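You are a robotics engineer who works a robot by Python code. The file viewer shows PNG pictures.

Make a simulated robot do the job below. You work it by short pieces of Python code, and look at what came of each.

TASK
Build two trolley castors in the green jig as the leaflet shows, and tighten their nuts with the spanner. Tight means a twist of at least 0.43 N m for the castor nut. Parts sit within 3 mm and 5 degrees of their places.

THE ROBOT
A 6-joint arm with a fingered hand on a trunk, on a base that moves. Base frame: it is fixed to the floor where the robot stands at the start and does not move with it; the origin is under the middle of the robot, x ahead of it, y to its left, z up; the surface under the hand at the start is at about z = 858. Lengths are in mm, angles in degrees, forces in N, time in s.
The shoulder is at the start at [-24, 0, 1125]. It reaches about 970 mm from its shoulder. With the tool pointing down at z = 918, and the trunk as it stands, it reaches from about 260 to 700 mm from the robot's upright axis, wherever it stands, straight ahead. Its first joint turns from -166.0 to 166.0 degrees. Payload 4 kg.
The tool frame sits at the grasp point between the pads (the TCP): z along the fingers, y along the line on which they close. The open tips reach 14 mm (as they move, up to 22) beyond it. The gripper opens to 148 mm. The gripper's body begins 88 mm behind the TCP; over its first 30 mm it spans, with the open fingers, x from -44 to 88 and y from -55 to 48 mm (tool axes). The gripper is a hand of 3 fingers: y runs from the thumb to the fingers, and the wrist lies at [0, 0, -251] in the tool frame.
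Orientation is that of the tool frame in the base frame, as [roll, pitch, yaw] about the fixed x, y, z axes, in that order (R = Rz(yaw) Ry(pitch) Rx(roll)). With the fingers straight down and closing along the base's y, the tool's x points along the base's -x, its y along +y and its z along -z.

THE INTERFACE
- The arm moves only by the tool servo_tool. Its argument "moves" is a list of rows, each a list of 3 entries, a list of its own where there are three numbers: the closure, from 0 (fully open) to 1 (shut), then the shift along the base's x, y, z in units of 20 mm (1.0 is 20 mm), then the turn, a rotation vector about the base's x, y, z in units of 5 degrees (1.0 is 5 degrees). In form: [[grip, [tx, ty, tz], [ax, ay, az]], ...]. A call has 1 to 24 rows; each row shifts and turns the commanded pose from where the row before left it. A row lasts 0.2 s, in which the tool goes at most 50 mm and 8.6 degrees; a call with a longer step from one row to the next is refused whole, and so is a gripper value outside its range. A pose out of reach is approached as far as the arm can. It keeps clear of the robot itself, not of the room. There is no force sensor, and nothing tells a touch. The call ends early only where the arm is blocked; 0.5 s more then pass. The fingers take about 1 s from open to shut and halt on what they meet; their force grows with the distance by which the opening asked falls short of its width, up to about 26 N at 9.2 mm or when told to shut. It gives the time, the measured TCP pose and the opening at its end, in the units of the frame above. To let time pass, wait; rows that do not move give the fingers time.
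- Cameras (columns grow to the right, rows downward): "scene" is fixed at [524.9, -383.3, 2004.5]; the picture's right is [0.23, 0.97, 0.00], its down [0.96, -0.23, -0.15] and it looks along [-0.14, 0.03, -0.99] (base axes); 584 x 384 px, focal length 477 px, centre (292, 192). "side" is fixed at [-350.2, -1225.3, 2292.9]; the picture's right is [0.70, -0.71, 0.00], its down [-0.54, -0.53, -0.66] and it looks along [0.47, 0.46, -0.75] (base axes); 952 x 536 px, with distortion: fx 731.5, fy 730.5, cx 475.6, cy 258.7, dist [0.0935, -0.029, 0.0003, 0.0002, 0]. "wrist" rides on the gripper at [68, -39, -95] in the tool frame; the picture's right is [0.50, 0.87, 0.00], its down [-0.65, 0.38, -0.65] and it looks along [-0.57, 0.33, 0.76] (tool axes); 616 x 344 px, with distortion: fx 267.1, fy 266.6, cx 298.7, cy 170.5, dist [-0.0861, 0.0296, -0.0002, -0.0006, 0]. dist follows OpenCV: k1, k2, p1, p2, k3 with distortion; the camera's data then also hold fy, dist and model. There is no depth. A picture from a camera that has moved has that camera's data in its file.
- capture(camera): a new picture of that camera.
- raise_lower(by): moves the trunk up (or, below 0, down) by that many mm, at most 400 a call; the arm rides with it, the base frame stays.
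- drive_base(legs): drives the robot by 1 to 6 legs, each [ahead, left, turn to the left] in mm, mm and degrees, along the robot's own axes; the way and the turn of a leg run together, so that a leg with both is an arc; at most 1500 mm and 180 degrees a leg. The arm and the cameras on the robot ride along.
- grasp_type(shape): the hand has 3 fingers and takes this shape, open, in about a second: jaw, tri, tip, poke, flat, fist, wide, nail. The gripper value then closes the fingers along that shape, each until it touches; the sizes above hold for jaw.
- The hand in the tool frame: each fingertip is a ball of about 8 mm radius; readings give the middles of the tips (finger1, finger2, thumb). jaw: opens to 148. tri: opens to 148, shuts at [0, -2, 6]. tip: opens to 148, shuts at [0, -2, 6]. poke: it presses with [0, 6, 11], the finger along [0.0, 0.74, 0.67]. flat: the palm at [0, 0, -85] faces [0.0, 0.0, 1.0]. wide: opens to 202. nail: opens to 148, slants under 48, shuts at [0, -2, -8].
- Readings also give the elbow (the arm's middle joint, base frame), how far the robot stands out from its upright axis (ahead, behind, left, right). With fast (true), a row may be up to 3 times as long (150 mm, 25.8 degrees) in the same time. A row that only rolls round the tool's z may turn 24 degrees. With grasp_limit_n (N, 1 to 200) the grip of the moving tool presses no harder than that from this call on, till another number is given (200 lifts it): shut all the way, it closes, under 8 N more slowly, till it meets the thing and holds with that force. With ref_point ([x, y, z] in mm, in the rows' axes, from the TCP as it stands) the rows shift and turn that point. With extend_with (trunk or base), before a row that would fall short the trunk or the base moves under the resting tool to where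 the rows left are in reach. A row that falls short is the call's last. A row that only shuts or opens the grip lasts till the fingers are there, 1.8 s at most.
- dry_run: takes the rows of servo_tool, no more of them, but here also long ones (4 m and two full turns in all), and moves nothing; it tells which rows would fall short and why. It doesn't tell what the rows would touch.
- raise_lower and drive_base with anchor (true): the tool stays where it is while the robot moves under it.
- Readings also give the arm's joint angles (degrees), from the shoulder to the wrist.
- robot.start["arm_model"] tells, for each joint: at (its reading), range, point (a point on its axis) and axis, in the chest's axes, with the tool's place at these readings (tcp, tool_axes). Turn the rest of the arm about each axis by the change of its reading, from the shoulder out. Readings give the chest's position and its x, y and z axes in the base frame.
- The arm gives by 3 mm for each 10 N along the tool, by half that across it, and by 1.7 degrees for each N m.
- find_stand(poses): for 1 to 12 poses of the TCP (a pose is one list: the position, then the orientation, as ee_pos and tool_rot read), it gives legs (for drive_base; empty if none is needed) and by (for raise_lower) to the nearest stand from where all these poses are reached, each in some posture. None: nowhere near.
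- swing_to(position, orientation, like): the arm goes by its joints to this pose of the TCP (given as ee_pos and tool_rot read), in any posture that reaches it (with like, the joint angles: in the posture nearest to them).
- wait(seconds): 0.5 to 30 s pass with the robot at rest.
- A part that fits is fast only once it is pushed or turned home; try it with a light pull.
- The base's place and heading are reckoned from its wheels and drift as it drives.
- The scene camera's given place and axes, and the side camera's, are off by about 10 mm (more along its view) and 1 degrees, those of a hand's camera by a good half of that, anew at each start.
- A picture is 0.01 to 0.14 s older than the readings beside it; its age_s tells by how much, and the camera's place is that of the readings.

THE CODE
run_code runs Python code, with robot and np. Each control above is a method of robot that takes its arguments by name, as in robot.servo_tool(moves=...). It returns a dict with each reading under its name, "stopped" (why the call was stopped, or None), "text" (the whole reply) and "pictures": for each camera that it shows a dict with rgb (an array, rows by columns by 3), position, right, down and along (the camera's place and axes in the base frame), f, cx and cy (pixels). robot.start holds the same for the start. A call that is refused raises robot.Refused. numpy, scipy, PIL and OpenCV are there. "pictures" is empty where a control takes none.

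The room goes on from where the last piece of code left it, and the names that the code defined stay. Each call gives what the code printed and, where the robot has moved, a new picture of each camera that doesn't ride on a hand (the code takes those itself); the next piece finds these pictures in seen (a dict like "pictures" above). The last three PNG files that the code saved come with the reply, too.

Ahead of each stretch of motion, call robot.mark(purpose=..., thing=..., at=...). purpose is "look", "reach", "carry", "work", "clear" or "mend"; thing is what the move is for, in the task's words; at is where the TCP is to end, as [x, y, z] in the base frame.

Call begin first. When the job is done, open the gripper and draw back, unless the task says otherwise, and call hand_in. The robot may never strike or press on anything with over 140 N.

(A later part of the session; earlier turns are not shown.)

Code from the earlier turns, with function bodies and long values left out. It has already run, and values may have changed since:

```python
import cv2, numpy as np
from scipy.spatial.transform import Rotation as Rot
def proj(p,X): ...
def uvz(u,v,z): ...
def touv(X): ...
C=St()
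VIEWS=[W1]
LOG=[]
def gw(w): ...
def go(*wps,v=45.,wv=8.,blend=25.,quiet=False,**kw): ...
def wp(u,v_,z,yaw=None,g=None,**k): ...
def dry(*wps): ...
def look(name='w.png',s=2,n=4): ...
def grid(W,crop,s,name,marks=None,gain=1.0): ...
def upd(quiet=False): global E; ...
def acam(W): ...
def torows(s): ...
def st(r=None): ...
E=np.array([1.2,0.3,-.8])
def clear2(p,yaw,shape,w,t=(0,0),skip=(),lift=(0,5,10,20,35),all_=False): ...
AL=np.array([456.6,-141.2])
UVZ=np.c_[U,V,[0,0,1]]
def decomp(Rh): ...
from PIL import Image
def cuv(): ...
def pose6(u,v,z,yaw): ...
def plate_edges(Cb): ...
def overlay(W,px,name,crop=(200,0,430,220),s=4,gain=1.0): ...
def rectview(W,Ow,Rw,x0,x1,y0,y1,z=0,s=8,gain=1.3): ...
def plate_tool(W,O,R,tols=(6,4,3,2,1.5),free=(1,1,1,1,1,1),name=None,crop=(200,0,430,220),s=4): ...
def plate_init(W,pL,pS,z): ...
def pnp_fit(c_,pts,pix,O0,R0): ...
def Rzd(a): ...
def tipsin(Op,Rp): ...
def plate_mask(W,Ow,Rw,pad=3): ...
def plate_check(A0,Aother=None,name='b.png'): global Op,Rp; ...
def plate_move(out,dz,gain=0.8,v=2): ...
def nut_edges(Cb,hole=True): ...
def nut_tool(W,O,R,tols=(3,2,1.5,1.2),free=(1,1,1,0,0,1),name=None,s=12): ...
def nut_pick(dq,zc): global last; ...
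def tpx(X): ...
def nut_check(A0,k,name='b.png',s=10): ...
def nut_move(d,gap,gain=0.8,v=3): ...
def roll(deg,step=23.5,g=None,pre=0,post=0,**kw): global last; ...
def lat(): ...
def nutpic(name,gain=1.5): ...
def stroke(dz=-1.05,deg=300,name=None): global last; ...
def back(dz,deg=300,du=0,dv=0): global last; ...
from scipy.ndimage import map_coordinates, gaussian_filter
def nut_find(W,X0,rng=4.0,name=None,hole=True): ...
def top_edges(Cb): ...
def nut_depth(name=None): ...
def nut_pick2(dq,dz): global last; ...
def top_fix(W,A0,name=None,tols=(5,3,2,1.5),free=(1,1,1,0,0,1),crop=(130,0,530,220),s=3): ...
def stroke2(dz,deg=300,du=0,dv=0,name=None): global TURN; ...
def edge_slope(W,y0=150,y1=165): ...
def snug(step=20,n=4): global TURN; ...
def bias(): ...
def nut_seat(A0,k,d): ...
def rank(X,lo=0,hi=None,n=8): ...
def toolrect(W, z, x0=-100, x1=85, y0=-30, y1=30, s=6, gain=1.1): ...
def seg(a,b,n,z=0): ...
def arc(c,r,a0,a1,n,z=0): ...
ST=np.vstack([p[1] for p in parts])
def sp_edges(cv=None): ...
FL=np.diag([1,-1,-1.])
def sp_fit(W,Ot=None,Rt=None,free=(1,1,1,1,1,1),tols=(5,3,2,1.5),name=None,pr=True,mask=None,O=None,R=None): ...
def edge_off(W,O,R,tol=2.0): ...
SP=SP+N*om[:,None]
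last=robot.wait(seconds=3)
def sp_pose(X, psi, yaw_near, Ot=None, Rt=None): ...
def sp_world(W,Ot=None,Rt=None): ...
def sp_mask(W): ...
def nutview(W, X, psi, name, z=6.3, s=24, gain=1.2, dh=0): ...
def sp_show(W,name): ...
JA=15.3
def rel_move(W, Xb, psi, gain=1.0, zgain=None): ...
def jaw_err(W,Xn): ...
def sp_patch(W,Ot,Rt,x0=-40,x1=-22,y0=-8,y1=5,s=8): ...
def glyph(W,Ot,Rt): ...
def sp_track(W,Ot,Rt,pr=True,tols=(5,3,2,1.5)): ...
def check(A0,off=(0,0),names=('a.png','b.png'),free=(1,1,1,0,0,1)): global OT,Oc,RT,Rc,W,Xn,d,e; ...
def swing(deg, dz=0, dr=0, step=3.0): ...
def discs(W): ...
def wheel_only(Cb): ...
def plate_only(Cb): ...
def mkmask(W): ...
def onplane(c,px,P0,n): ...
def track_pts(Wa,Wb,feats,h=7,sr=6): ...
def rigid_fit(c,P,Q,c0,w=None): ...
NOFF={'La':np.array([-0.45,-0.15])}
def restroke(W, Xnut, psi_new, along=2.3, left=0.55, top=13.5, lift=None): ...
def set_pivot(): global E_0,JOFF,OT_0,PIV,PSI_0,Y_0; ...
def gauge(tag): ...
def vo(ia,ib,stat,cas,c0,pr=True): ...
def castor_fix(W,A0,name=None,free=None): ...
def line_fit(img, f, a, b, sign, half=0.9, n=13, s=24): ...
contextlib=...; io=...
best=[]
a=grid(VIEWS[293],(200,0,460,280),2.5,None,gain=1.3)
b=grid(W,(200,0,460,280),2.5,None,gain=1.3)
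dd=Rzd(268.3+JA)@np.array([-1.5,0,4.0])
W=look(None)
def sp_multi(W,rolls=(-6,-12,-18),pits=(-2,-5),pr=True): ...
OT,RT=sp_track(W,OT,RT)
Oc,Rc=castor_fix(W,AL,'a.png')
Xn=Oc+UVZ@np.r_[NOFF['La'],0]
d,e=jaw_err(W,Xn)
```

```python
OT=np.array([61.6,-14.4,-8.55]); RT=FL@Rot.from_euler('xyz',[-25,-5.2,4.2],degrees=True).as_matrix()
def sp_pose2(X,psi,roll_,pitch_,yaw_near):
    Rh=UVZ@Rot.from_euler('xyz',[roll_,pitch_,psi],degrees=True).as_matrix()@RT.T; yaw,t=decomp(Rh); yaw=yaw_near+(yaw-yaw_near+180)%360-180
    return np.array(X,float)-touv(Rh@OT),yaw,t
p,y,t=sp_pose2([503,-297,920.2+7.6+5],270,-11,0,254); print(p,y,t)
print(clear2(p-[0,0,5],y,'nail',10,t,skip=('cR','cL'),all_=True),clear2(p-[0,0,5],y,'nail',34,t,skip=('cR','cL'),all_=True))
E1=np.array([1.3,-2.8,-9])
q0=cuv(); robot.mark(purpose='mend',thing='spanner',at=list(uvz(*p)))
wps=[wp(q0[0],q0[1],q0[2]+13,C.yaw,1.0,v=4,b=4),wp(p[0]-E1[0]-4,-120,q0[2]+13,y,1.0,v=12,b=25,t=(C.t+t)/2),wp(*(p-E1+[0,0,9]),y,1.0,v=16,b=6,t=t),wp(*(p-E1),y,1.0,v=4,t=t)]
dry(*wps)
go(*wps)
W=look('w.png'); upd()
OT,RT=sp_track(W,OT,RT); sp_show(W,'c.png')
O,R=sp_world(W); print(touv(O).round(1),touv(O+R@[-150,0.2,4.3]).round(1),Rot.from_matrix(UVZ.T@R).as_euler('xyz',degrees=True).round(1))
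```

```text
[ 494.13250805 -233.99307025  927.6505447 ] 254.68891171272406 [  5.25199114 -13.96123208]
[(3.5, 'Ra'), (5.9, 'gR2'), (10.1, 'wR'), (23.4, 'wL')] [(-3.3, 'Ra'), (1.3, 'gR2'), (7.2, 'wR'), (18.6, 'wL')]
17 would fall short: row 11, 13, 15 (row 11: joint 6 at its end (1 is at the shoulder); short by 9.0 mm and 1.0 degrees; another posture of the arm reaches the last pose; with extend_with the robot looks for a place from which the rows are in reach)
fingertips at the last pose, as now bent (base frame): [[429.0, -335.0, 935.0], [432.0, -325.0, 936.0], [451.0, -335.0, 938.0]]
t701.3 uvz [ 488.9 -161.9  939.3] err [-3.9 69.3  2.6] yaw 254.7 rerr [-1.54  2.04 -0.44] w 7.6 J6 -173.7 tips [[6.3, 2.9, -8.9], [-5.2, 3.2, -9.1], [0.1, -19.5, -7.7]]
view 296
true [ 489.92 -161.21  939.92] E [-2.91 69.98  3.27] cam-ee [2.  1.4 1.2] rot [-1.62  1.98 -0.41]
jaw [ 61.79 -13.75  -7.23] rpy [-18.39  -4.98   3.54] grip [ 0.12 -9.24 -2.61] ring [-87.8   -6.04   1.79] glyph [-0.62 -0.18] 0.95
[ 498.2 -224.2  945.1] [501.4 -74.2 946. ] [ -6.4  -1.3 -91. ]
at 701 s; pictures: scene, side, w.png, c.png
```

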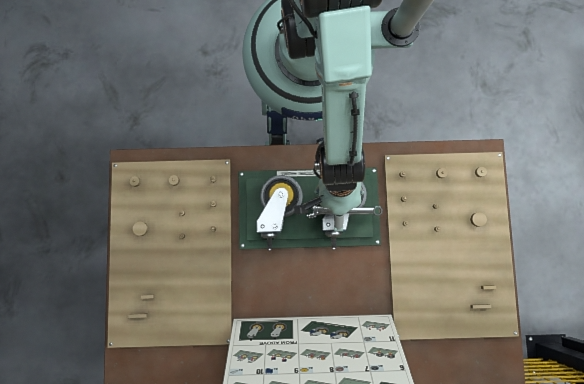

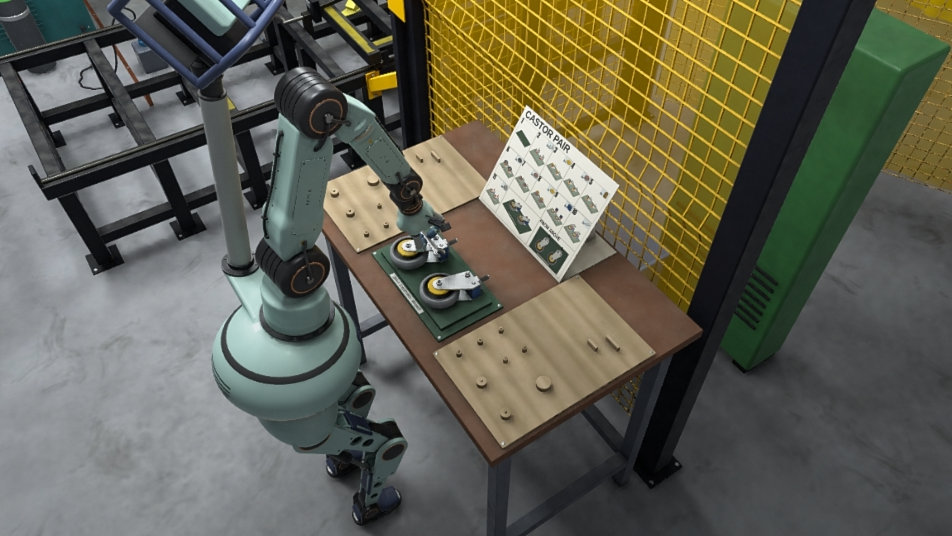

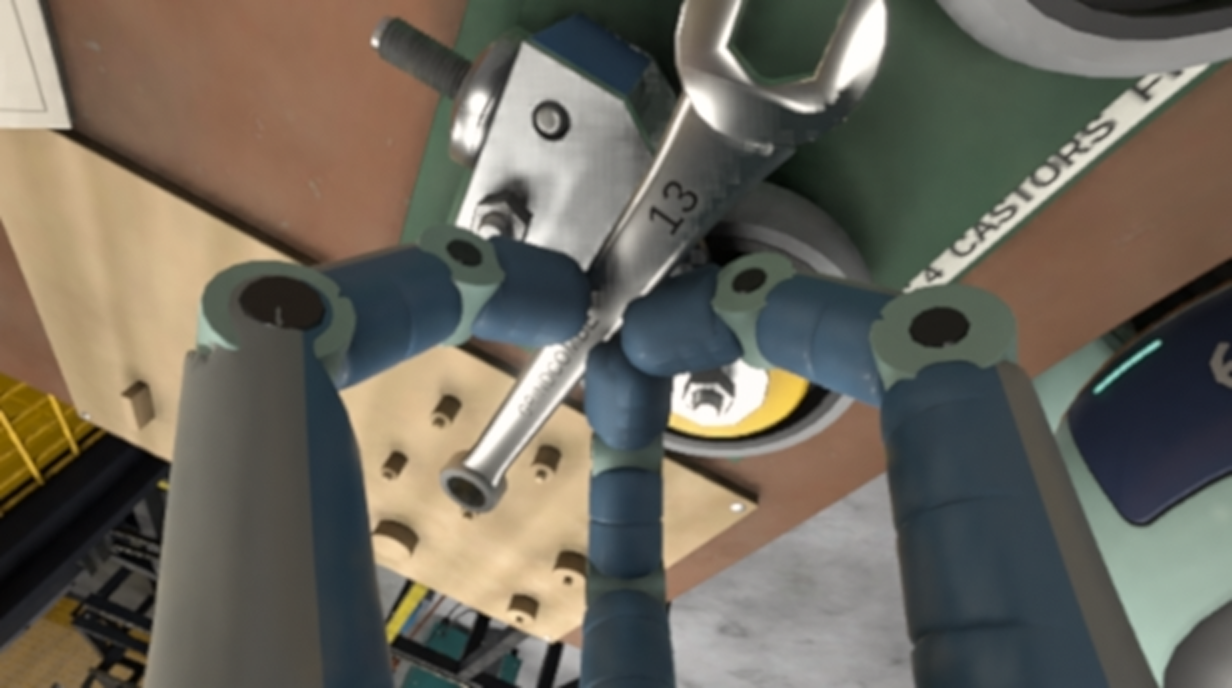

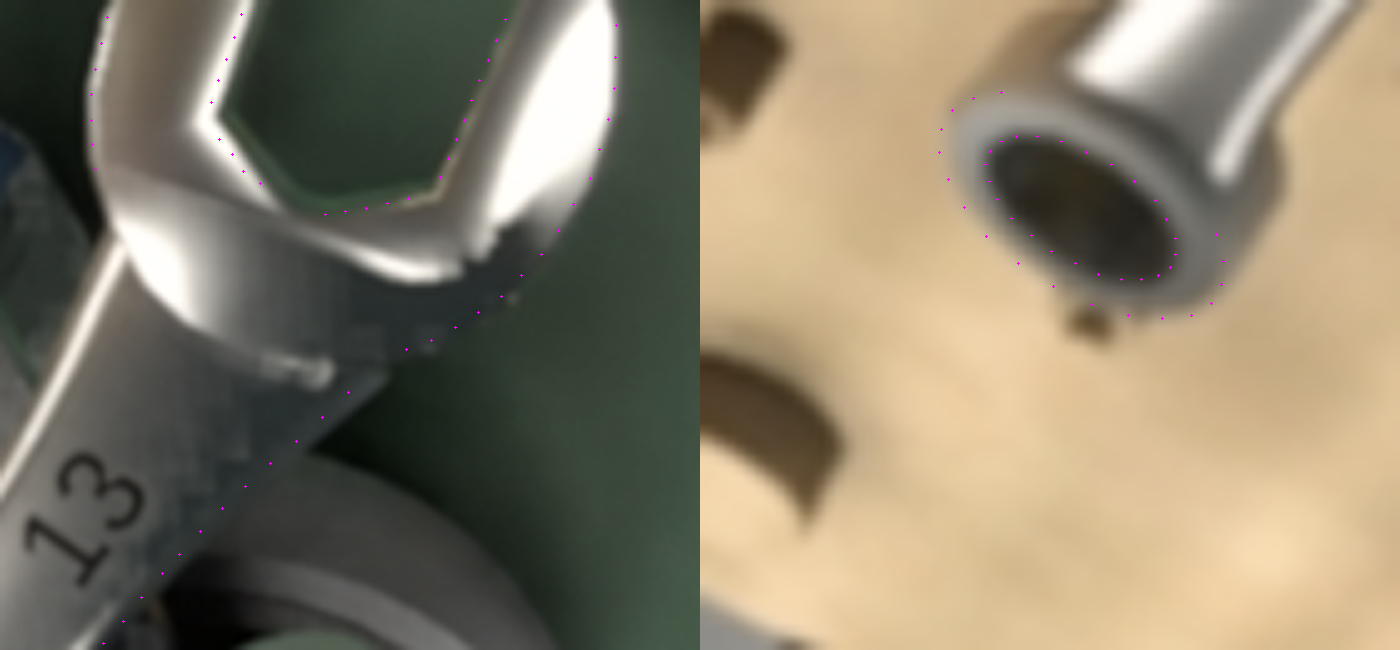

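```python
print(last['text'])
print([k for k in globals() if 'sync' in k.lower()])
c_,p_,R_=acam(W); yy,tt=decomp(R_); print(yy,tt)
C.p=p_.copy(); C.yaw=254+(yy-254+180)%360-180; C.t=np.array(tt); upd()
OT=np.array([61.6,-14.4,-8.55]); RT=FL@Rot.from_euler('xyz',[-26,-5.2,4.2],degrees=True).as_matrix()
p,y,t=sp_pose2([485,-168,920.2+7.9+6],90,-12,0,75); print(p,y,t)
print(clear2(p-[0,0,6],y,'nail',10,t,skip=('cR','cL'),all_=True),clear2(p-[0,0,6],y,'nail',32,t,skip=('cR','cL'),all_=True))
def arcpath(q1,y1,t1,n,hump=0):
    q0=cuv(); y0=C.yaw; t0=C.t.copy(); tb=Rzd(y0-y1)[:2,:2]@t1; s=[]
    for k in range(1,n+1):
        f=k/n; q=q0*(1-f)+q1*f; q[2]+=hump*np.sin(np.pi*f); Rr=Rzd((y1-y0)*f)
        s.append(np.r_[uvz(*q),y0+(y1-y0)*f,C.g,Rr[:2,:2]@(t0*(1-f)+tb*f)])
    return np.array(s)
s=arcpath(p+[0,0,11],y,t,23,hump=5)
print(robot.dry_run(moves=torows(s))['text'])
print([round(np.linalg.norm(r[2])*5,1) for r in torows(s)][:3])
```

```text
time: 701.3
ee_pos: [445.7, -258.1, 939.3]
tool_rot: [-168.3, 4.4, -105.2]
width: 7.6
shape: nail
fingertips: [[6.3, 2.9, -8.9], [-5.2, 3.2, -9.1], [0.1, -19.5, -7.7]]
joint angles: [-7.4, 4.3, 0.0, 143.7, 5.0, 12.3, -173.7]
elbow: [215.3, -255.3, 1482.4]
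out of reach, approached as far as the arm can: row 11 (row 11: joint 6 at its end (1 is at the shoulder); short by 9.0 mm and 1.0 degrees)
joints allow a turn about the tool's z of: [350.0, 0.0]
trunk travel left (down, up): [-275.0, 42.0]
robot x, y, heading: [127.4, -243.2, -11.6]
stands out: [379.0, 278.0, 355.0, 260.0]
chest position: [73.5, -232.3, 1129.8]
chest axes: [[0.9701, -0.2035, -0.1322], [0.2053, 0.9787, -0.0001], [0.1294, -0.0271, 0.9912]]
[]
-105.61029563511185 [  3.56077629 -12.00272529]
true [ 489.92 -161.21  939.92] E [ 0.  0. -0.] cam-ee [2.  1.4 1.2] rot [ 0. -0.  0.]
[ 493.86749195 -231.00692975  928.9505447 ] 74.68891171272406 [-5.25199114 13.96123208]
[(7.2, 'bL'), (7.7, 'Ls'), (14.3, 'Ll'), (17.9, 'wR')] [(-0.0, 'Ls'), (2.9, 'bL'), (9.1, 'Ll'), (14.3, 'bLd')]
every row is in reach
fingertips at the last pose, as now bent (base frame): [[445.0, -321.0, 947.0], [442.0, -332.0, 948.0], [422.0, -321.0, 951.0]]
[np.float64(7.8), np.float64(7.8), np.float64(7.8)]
at 701 s; pictures: scene, side
```

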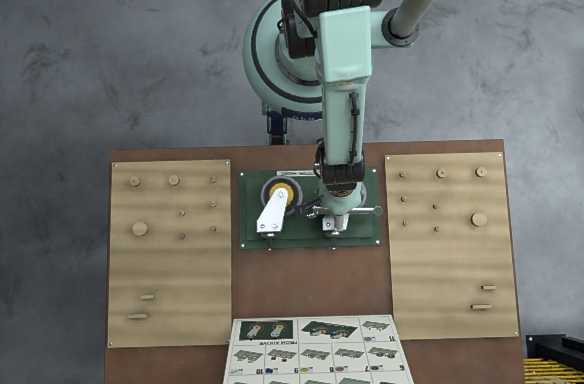

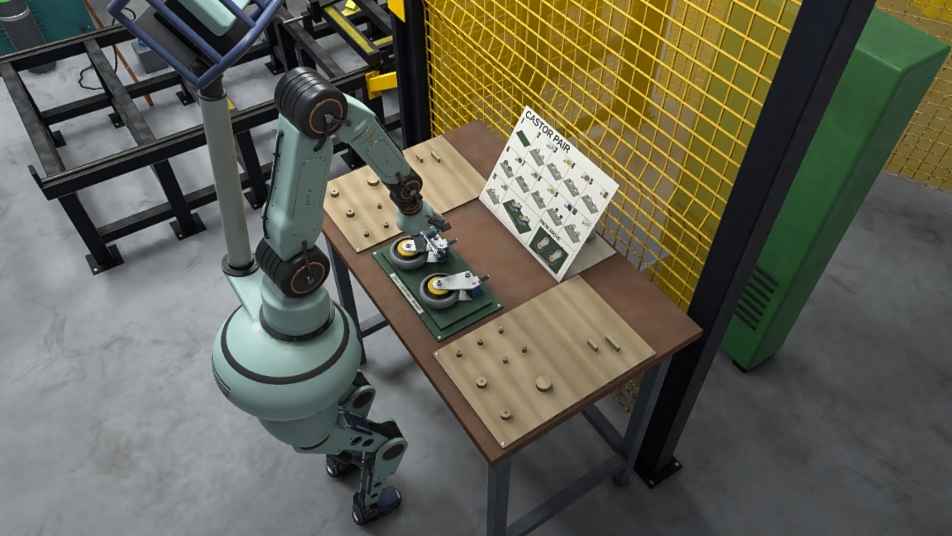

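```python
def run(s,quiet=False,**kw):
    global last
    for i in range(0,len(s),24):
        ss=s[i:i+24]; rows=torows(ss)
        tx=robot.dry_run(moves=rows)['text']
        if 'every row is in reach' not in tx: print(tx); raise RuntimeError('not in reach; nothing moved in this call')
        r=robot.servo_tool(moves=rows,**kw);last=r
        C.p=ss[-1][:3].copy();C.yaw=float(ss[-1][3]);C.g=float(ss[-1][4]);C.t=ss[-1][5:7].copy()
        LOG.append((C.p.copy(),C.yaw,C.g,{k:v for k,v in r.items() if k!='pictures'}))
        if r['stopped'] or 'out of reach' in r['text']: print('STOPPED',r['stopped']);print(r['text']);st();raise RuntimeError('stopped')
    if not quiet: st()
    return r
robot.mark(purpose='mend',thing='spanner',at=list(uvz(*p)))
run(s)
W=look('w.png'); upd()
sp_show(W,'c.png')
O,R=sp_world(W); print(touv(O).round(1),touv(O+R@[-150,0.2,4.3]).round(1),Rot.from_matrix(UVZ.T@R).as_euler('xyz',degrees=True).round(1))
```

```text
t706.2 uvz [ 495.8 -232.   940.6] err [ 2.  -1.   0.6] yaw 74.7 rerr [ 0.24 -0.27 -0.19] w 7.6 J6 9.3 tips [[6.3, 2.9, -8.9], [-5.2, 3.2, -9.1], [0.1, -19.5, -7.7]]
view 297
true [ 496.57 -231.31  939.66] E [ 2.7  -0.3  -0.29] cam-ee [ 1.5  1.4 -1.9] rot [ 0.37 -0.28 -0.08]
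[ 487.8 -168.3  945.2] [ 486.4 -318.3  948.4] [-12.3  -0.4  89.9]
at 706 s; pictures: scene, side, w.png, c.png
```

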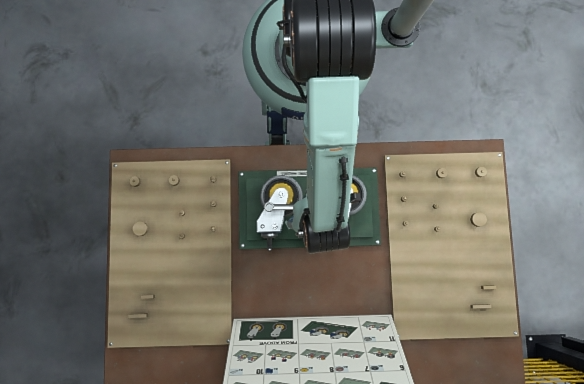

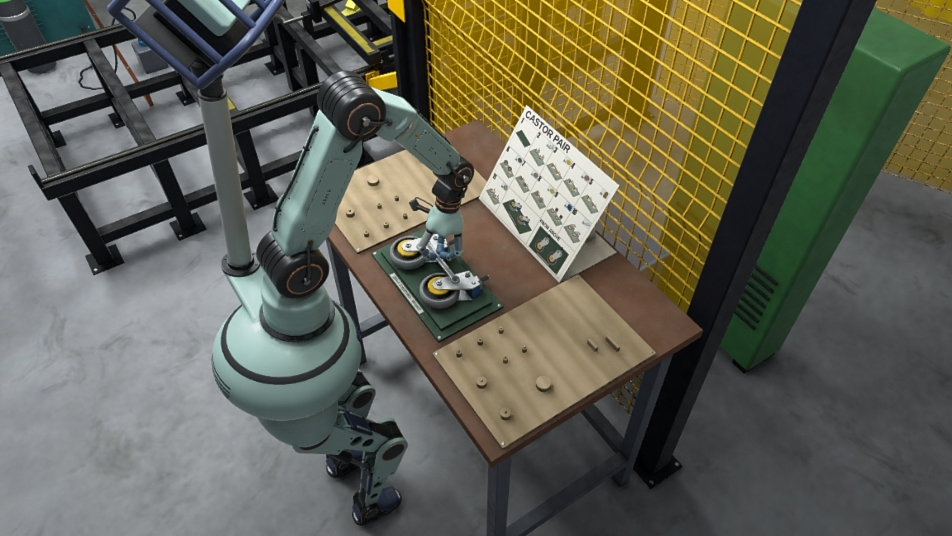

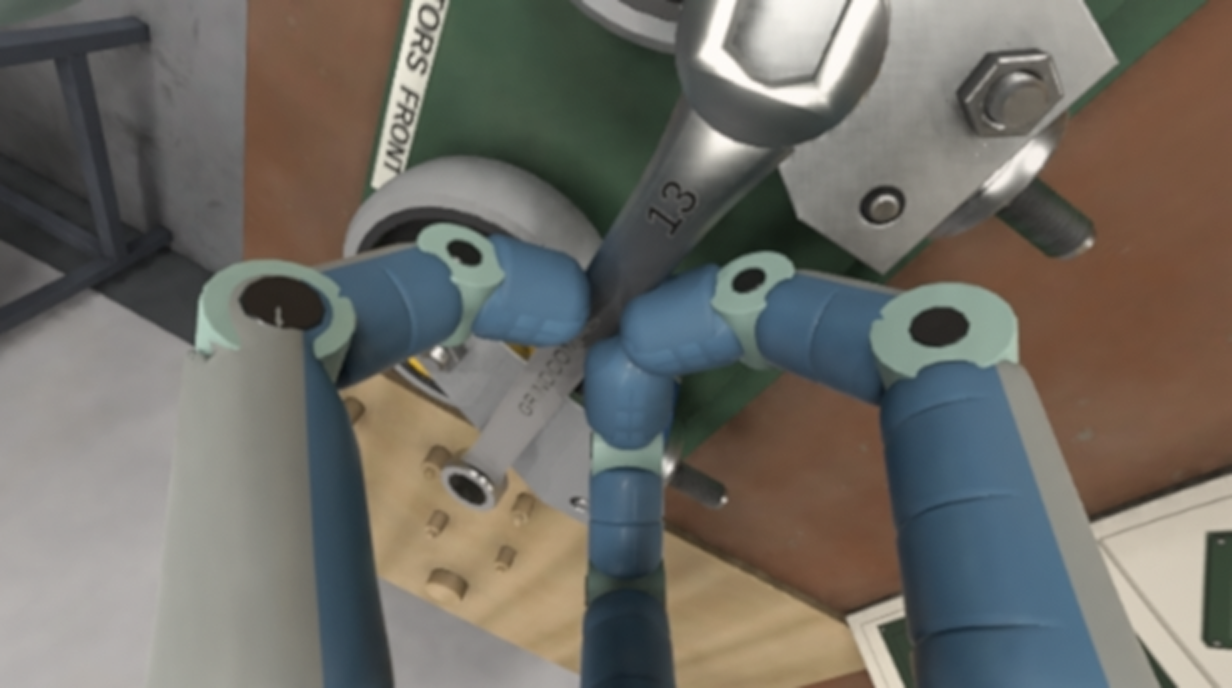

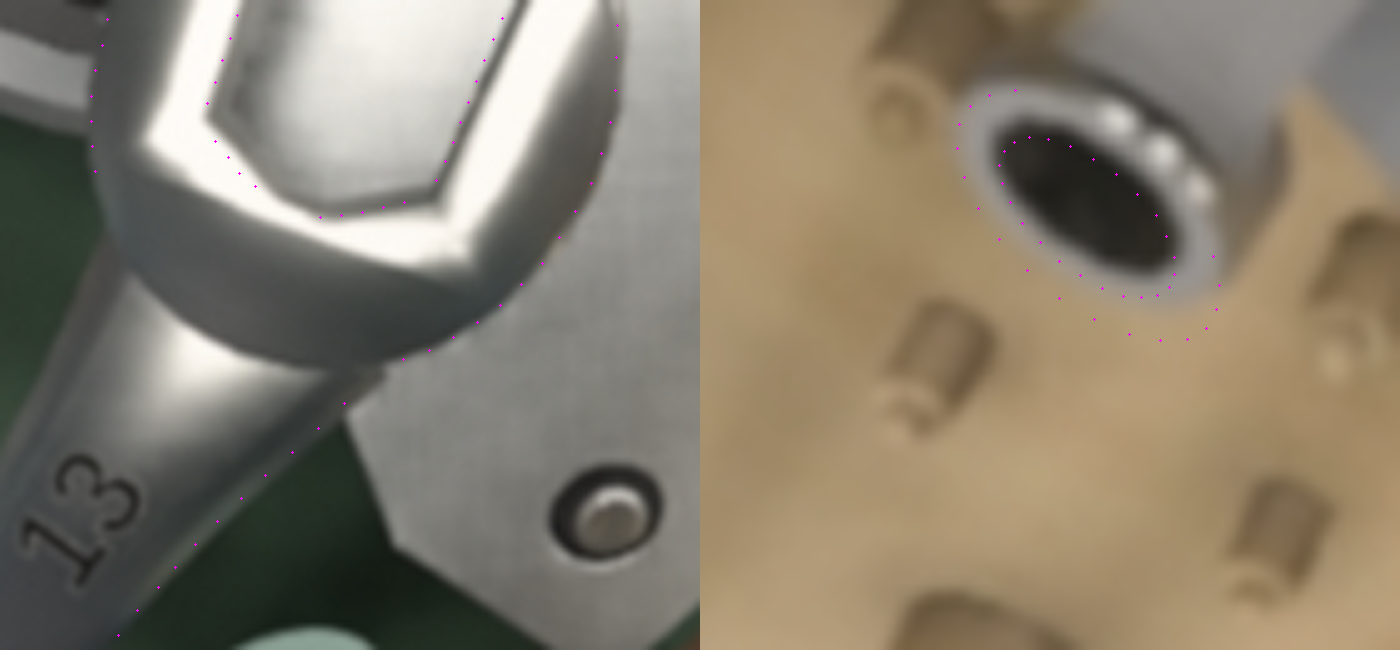

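```python
q=cuv()+np.array([-2.5,0,-16.3])
go(wp(*(q+[0,0,4]),C.yaw,1.0,v=5,b=1),wp(*q,C.yaw,1.0,v=2))
W=look('a.png'); upd()
go(dict(g=gw(30)))
W=look('w.png'); upd()
```

```text
t707.5 uvz [ 491.6 -228.6  923.4] err [ 0.2  2.4 -0.3] yaw 74.7 rerr [ 0.24 -0.27 -0.49] w 7.6 J6 10.2 tips [[6.3, 2.9, -8.9], [-5.2, 3.2, -9.1], [0.1, -19.5, -7.7]]
view 298
true [ 492.1  -228.76  923.26] E [ 0.73  2.24 -0.39] cam-ee [ 1.1 -0.3 -0.3] rot [ 0.28 -0.23 -0.3 ]
t708.6 uvz [ 491.5 -228.5  923.5] err [ 0.2  2.5 -0.2] yaw 74.7 rerr [ 0.24 -0.27 -0.49] w 30.3 J6 10.1 tips [[20.6, 12.4, -7.4], [-19.8, 11.6, -8.3], [0.4, -23.9, -7.5]]
view 299
true [ 492.1  -228.71  923.31] E [ 0.73  2.3  -0.34] cam-ee [ 1.1 -0.4 -0.4] rot [ 0.29 -0.26 -0.31]
at 709 s; pictures: scene, side, a.png, w.png
```

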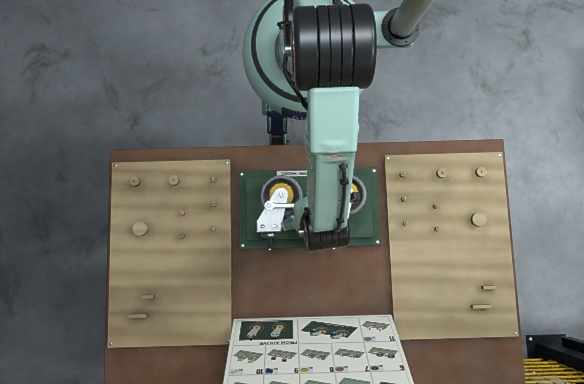

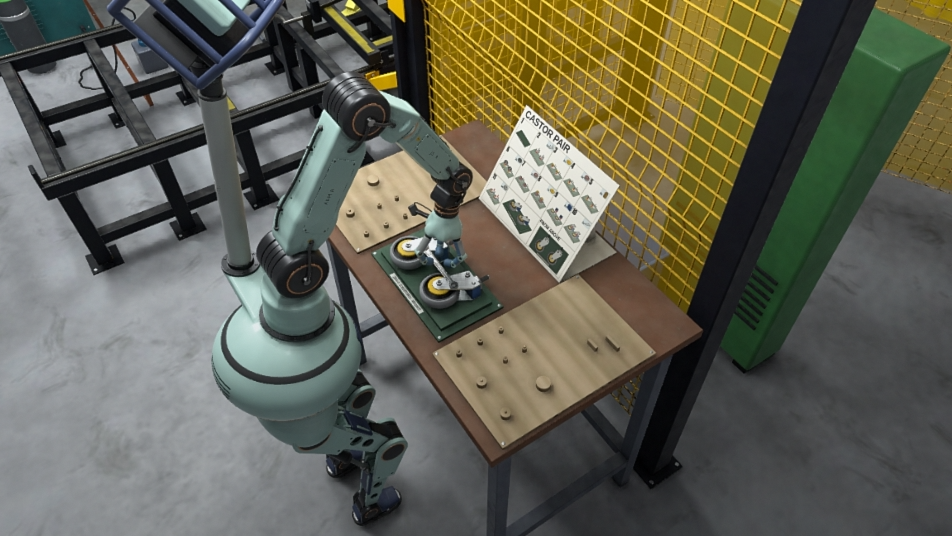

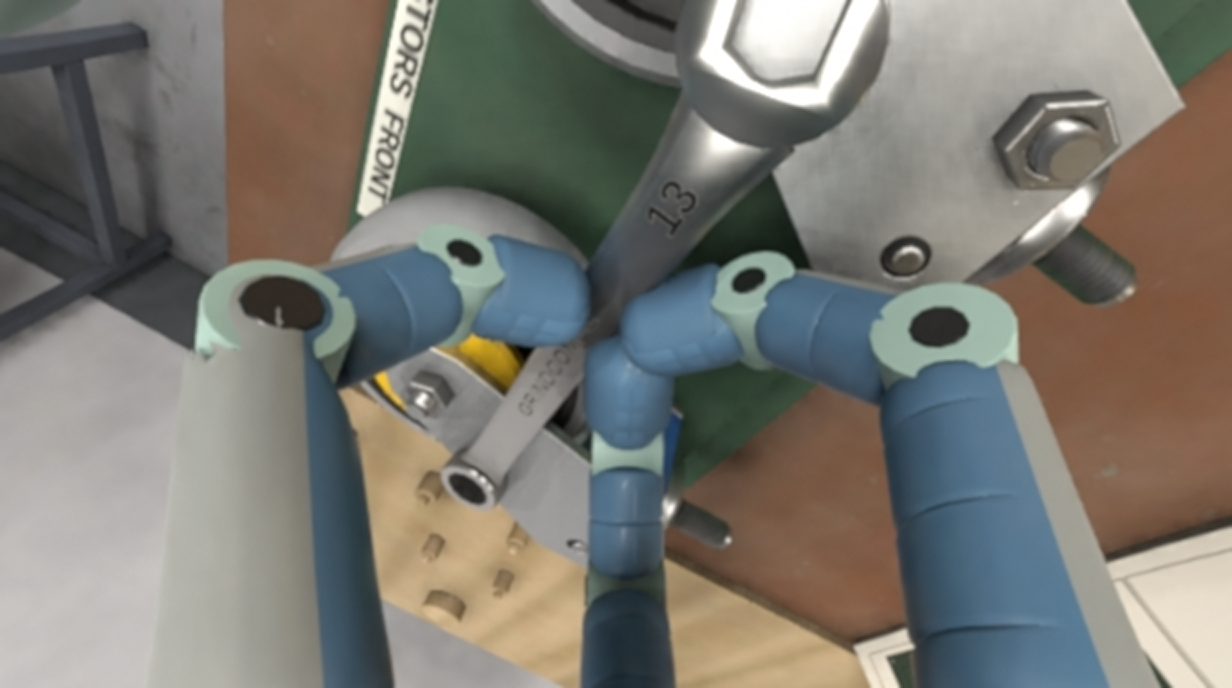

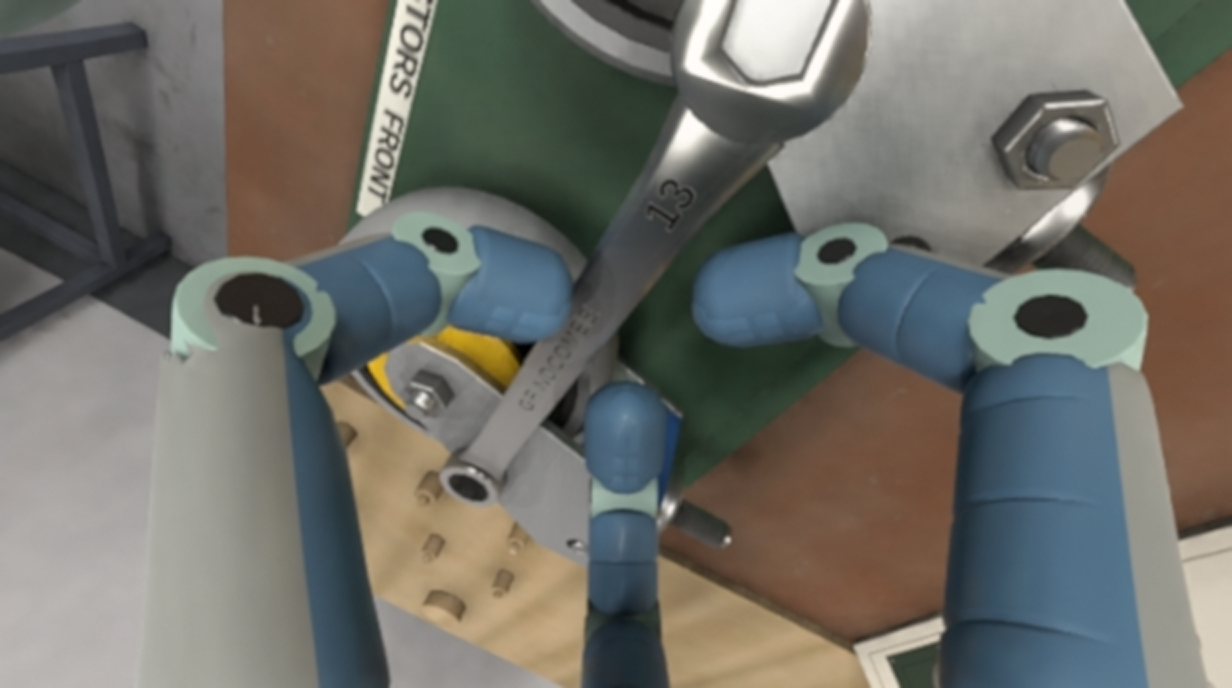

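```python
r=sp_fit(W,O=uvz(482,-165.5,925.2),R=UVZ@Rzd(90),free=(1,1,0,0,0,1),tols=(10,7,5,3,2,1.5))
OT,RT=r[0],r[1]; sp_show(W,'c.png'); print(glyph(W,OT,RT))
Os,Rs=r[2],r[3]; ps=Rot.from_matrix(UVZ.T@Rs).as_euler('xyz',degrees=True)[2]; print(touv(Os),ps)
G=touv(Os+Rs@[-62.5,-0.9,0.5]); yw=ps-11.75
tg=G+Rzd(ps)@np.array([0,-5.6,0])+[0,0,-10.0]; print(tg,yw)
print(clear2(tg,yw,'nail',31,(0,0),skip=('cR','cL'),all_=True))
```

```text
res 0.21 70 / 112
jaw in tool [ 60.6  -13.73  -4.95] roll,pitch,yaw [-13.7   -5.03   3.69] ring [-89.   -5.3   4.1] | world [ 483.29 -167.03  925.2 ]
(array([-0.13169056, -0.08874385]), np.float32(0.90964174))
[ 483.29280523 -167.0311793   925.2       ] 89.23465557761557
[ 488.95738891 -229.61242642  915.7       ] 77.48465557761557
[(6.4, 'bL'), (7.5, 'Ls'), (8.6, 'wR'), (14.2, 'Ll')]
at 709 s; pictures: c.png
```

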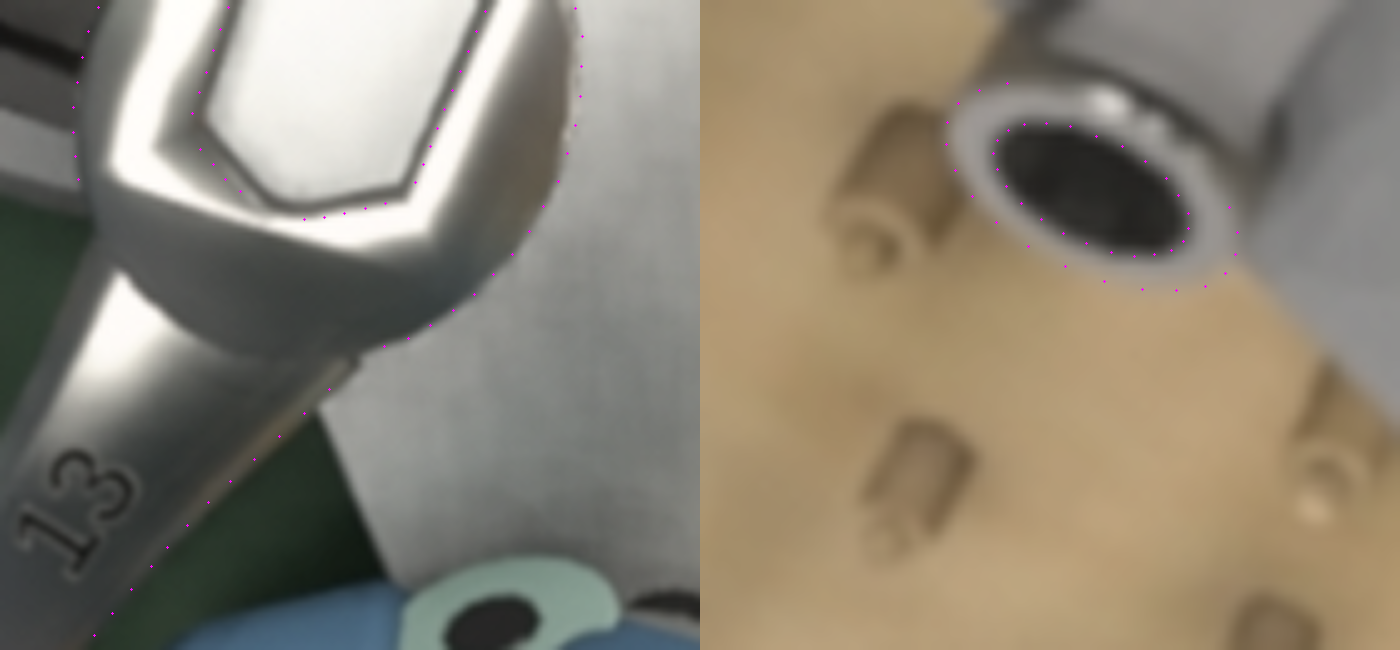

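```python
robot.mark(purpose='reach',thing='spanner',at=list(uvz(*tg)))
q=tg-E
go(wp(q[0],q[1],cuv()[2]+1,yw,gw(32),v=4,b=2,t=(0,0)),wp(q[0],q[1],q[2]+4,yw,gw(32),v=3,t=(0,0)),wv=5)
W=look('w.png'); upd()
c_,p_,R_=acam(W)
o,r_,_,_=sp_fit(W,O=Os,R=Rs,free=(1,1,0,0,0,1),tols=(10,7,5,3,2,1.5))
OT,RT=sp_track(W,o,r_); sp_show(W,'c.png')
```

```text
t710.0 uvz [ 490.1 -232.5  920.6] err [ 1.9 -0.6  0.6] yaw 77.5 rerr [ 0.3  -0.2   0.01] w 31.5 J6 -4.5 tips [[21.5, 11.7, -7.7], [-20.4, 11.8, -8.2], [0.3, -23.6, -7.9]]
view 300
true [ 490.61 -232.24  919.22] E [ 2.39 -0.33 -0.82] cam-ee [ 1.   0.5 -2.8] rot [ 0.48 -0.16  0.02]
res 0.34 61 / 112
jaw in tool [64.27 -7.86 -5.46] roll,pitch,yaw [ 0.15  0.48 -0.19] ring [-85.7  -8.6 -11. ] | world [ 483.57 -167.91  925.2 ]
jaw [64.15 -8.8  -6.72] rpy [-1.52 -0.08  0.24] grip [ 2.15 -7.65 -7.17] ring [-85.86  -8.48 -10.82] glyph [ 0.21 -0.37] 0.88
at 710 s; pictures: scene, side, w.png, c.png
```

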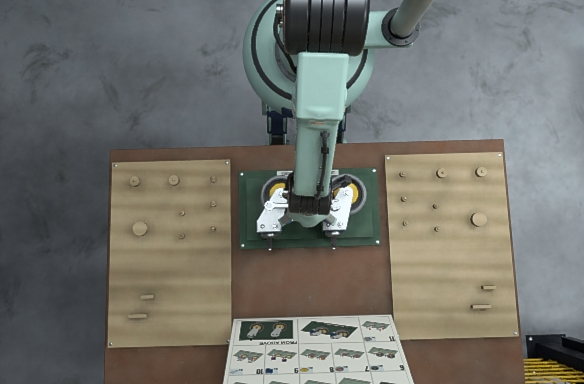

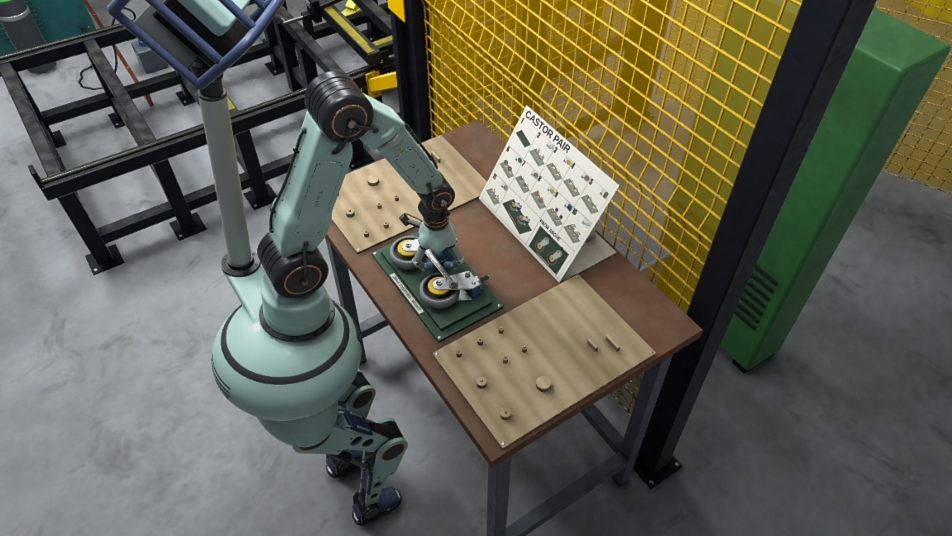

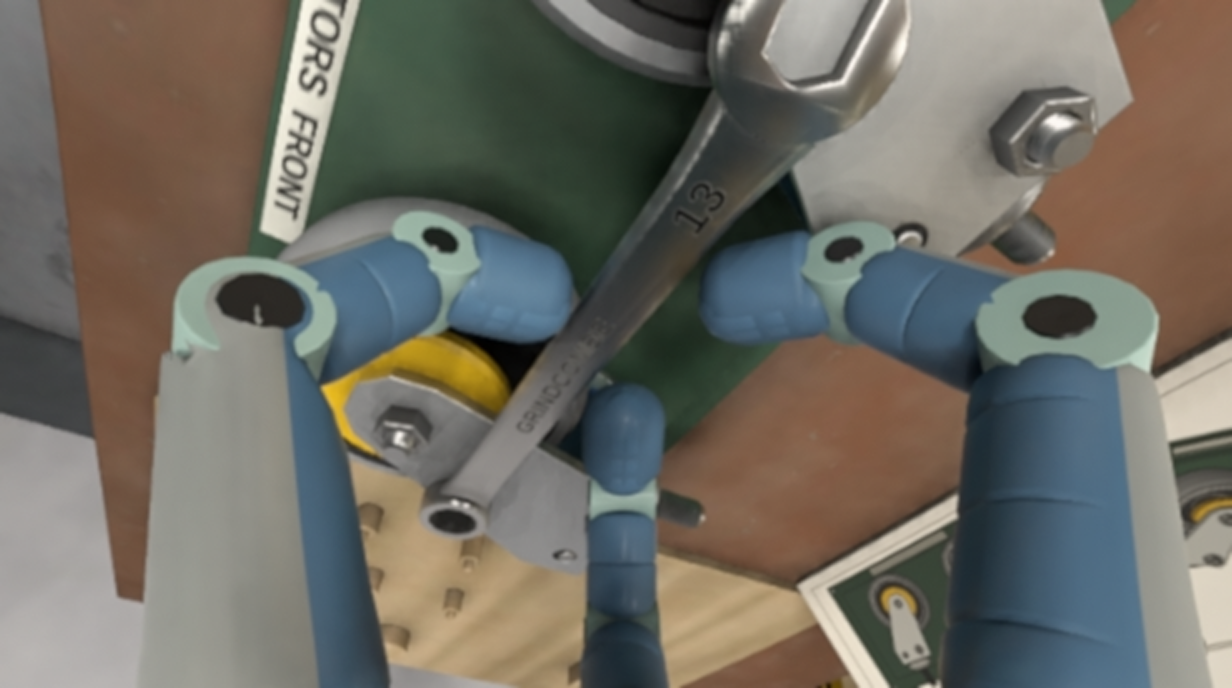

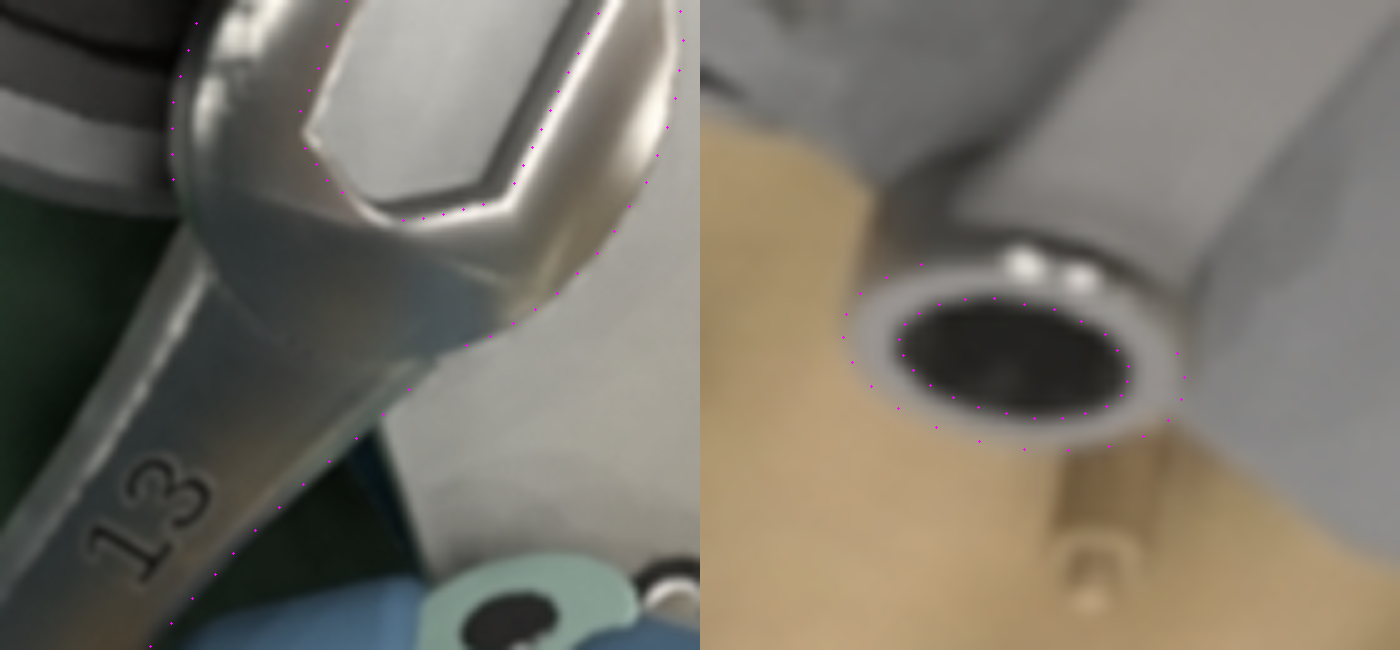

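```python
q=cuv()+Rzd(ps)@np.array([1.5,1.8,0])+[0,0,-3.4]
go(wp(*q,yw,gw(32),v=2))
W=look(None); upd()
OT,RT=sp_track(W,OT+[-1.5,1.8,-3.4],RT); sp_show(W,'c.png')
ring=OT+RT@[-150,0.2,4.3]; print('grip top by ring',ring[2]+4.4)
if -11.2<ring[2]+4.4<-9.0:
    go(dict(g=1.0),grasp_limit_n=6)
    W=look('w.png'); upd(); OT,RT=sp_track(W,OT,RT); sp_show(W,'c.png')
```

```text
t710.9 uvz [ 487.3 -229.5  916.9] err [0.9 0.9 0.3] yaw 77.5 rerr [ 0.3  -0.1   0.02] w 31.5 J6 -4.1 tips [[21.5, 11.7, -7.7], [-20.4, 11.8, -8.2], [0.3, -23.6, -7.9]]
view 301
true [ 487.65 -229.66  916.04] E [ 1.21  0.73 -0.6 ] cam-ee [ 0.6 -0.4 -1.7] rot [ 0.46 -0.04 -0.11]
jaw [ 62.43  -7.42 -13.33] rpy [ 1.29 -1.33  0.73] grip [  0.46  -5.72 -12.36] ring [-87.61  -5.62 -14.14] glyph [ 0.83 -0.44] 0.84
grip top by ring -9.7363250718658
t712.0 uvz [ 487.7 -229.5  917.1] err [1.2 0.9 0.5] yaw 77.5 rerr [ 0.3  -0.1  -0.08] w 17.9 J6 -4.1 tips [[10.8, 7.1, -6.8], [-15.9, 9.2, -8.1], [0.1, -21.1, -8.2]]
view 302
true [ 487.96 -229.65  916.25] E [ 1.51  0.73 -0.39] cam-ee [ 0.6 -0.3 -1.7] rot [ 0.46 -0.06 -0.13]
jaw [ 61.23  -5.45 -10.13] rpy [-0.55 -0.43  0.21] grip [ -0.77  -4.32 -10.17] ring [-88.8   -5.13 -13.3 ] glyph [1.1  0.89] 0.41
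at 712 s; pictures: scene, side, w.png, c.png
```

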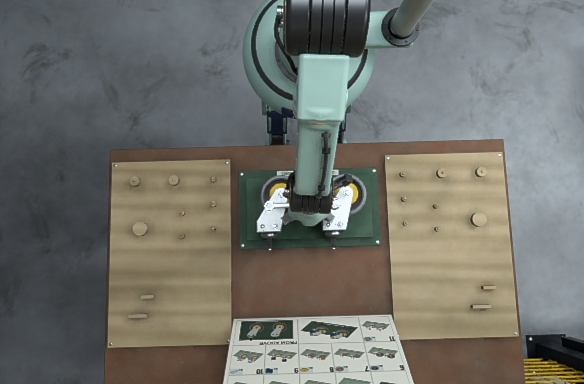

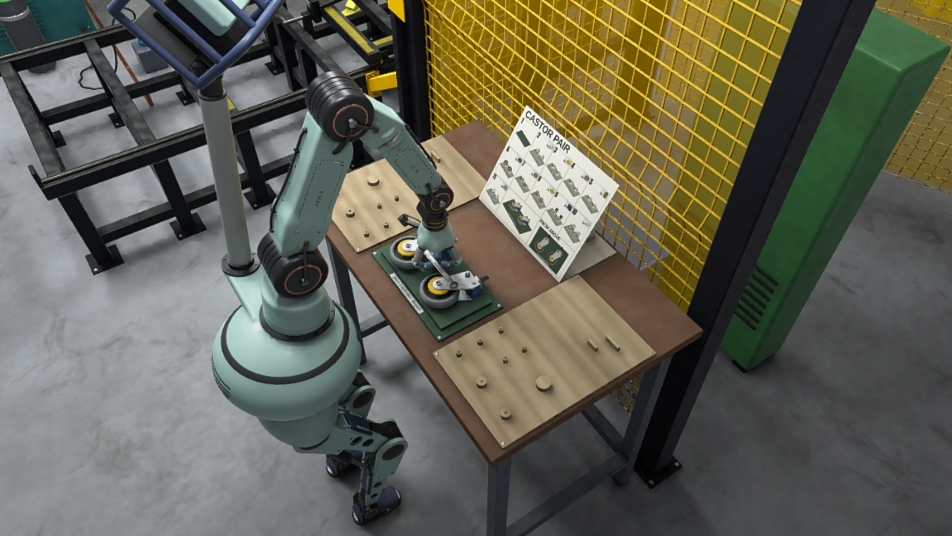

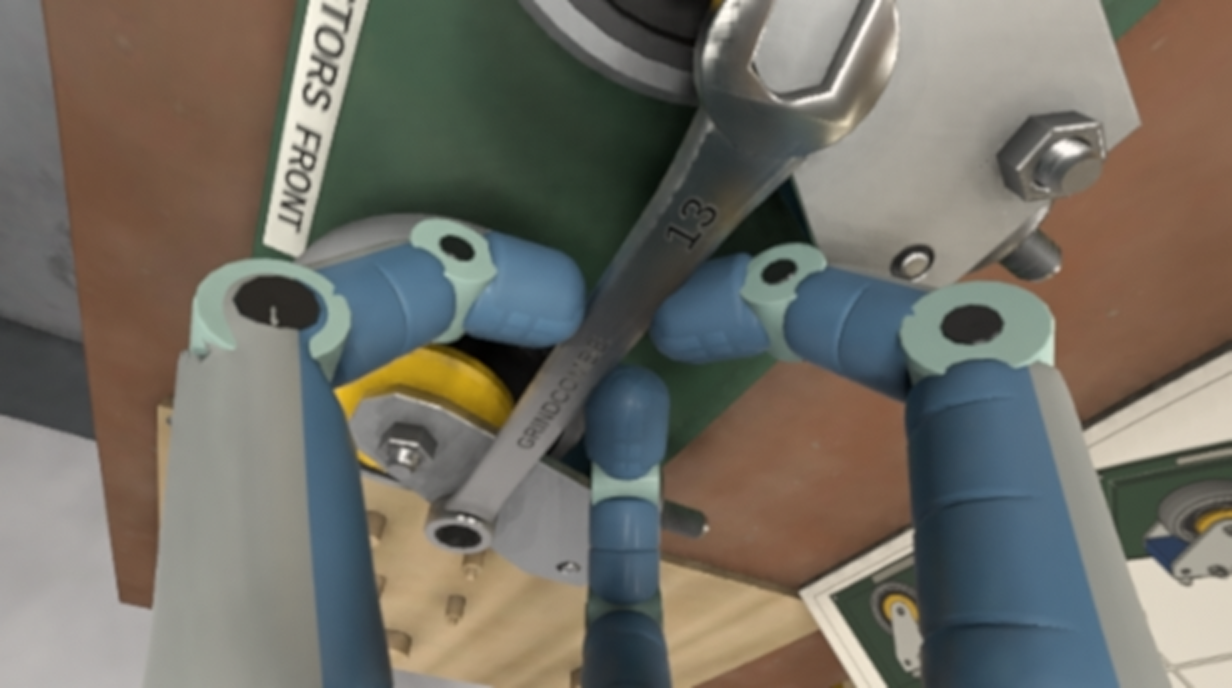

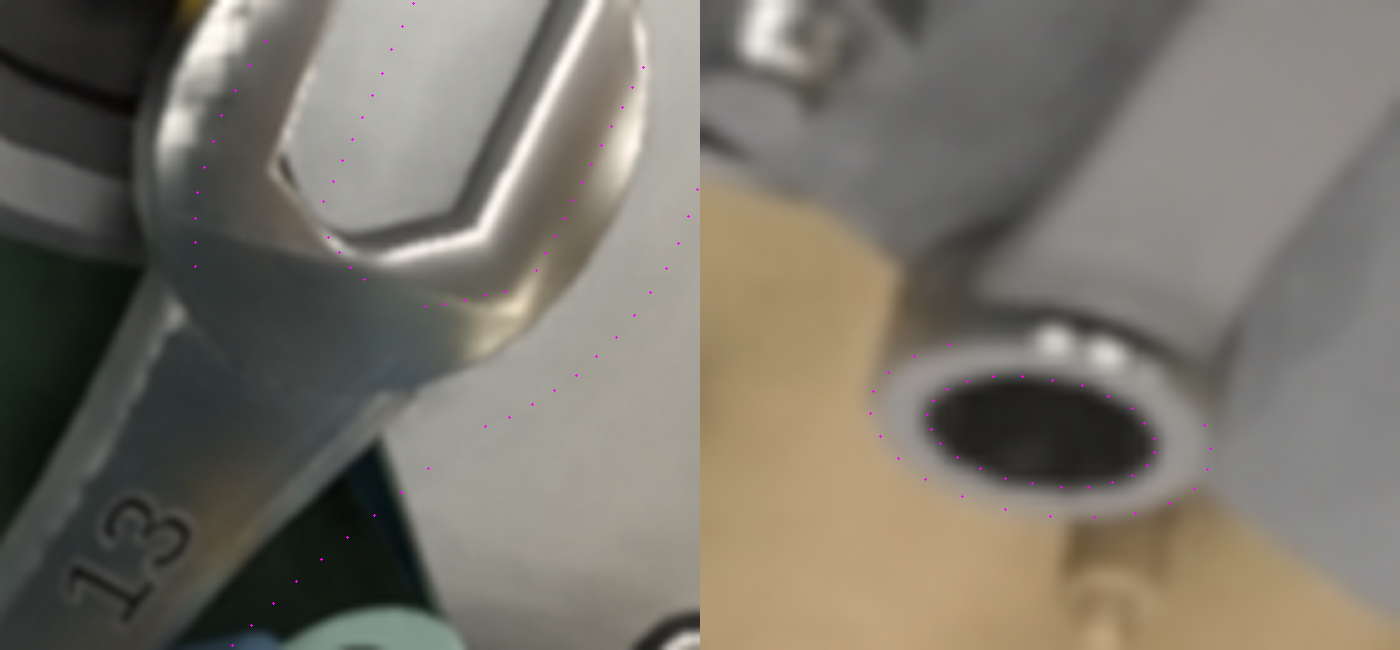

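```python
def sp_score(W,Ot,Rt,Gm):
    c_,p_,R_=acam(W); O=p_+R_@Ot; R=R_@Rt; q=proj(c_,O+SP@R.T); tq=proj(c_,O+(SP+.2*ST)@R.T)-q; tq/=np.linalg.norm(tq,axis=1)[:,None]
    ok=q[:,1]>2; g=np.sqrt(sum((map_coordinates(gx,q.T[::-1],order=1)*-tq[:,1]+map_coordinates(gy,q.T[::-1],order=1)*tq[:,0])**2 for gx,gy in Gm))
    return (np.minimum(g,18)*ok).mean()
def sp_search(W,Ot,Rt,ry=5,pr=True):
    from scipy.ndimage import gaussian_filter
    Gm=[(gaussian_filter(W['rgb'][...,j].astype(float),1.0,order=(0,1)),gaussian_filter(W['rgb'][...,j].astype(float),1.0,order=(1,0))) for j in range(3)]
    g0=Ot+Rt@[-62,-0.9,0.5]; e0=Rot.from_matrix(FL@Rt).as_euler('xyz',degrees=True)
    def mk(x):
        R=FL@Rot.from_euler('xyz',e0+[x[4],x[3],x[2]],degrees=True).as_matrix(); return g0+[x[0],x[1],0]-R@[-62,-0.9,0.5],R
    cand=[(sp_score(W,*mk(x),Gm),x) for x in [(a,b,c,0,0) for a in (-1,0,1) for b in np.arange(-ry*.6,ry*.6+.1,.6) for c in np.arange(-ry*.7,ry*.7+.1,.6)]]
    from scipy.optimize import minimize
    res=[]
    for s_,x in sorted(cand,key=lambda c:-c[0])[:4]:
        x=np.array(x,float); r=minimize(lambda x:-sp_score(W,*mk(x),Gm),x,method='Nelder-Mead',options=dict(initial_simplex=np.vstack([x,x+np.diag([.4,.4,.4,.5,2])]),xatol=.02,fatol=.005)); res.append((r.fun,r.x))
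    o,r_=mk(min(res,key=lambda c:c[0])[1])
    if pr: print('jaw',o.round(2),'rpy',Rot.from_matrix(FL@r_).as_euler('xyz',degrees=True).round(2),'grip',(o+r_@[-62,-0.9,0.5]).round(2),'ring',(o+r_@[-150,0.2,4.3]).round(2),'glyph',glyph(W,o,r_))
    return o,r_
for i,y0 in ((301,-5.5),(302,-8.5)):
    o,r_=sp_search(VIEWS[i],np.array([62.4,y0,-9.0]),FL@Rot.from_euler('xyz',[0,0.4,0 if i==301 else 1.5],degrees=True).as_matrix())
OT,RT=o,r_; sp_show(W,'c.png')
```

```text
jaw [61.64 -5.25 -9.62] rpy [ 0.94 -0.16 -0.04] grip [-0.37 -4.38 -9.93] ring [-88.38  -5.48 -13.5 ] glyph (array([ 0.53022214, -0.15178549]), np.float32(0.89815134))
jaw [ 61.81 -10.21  -9.62] rpy [ 0.04 -0.18  1.79] grip [-0.13 -7.38 -9.93] ring [-88.14  -5.73 -13.46] glyph (array([ 0.2157487 , -0.40803482]), np.float32(0.897957))
at 712 s; pictures: c.png
```

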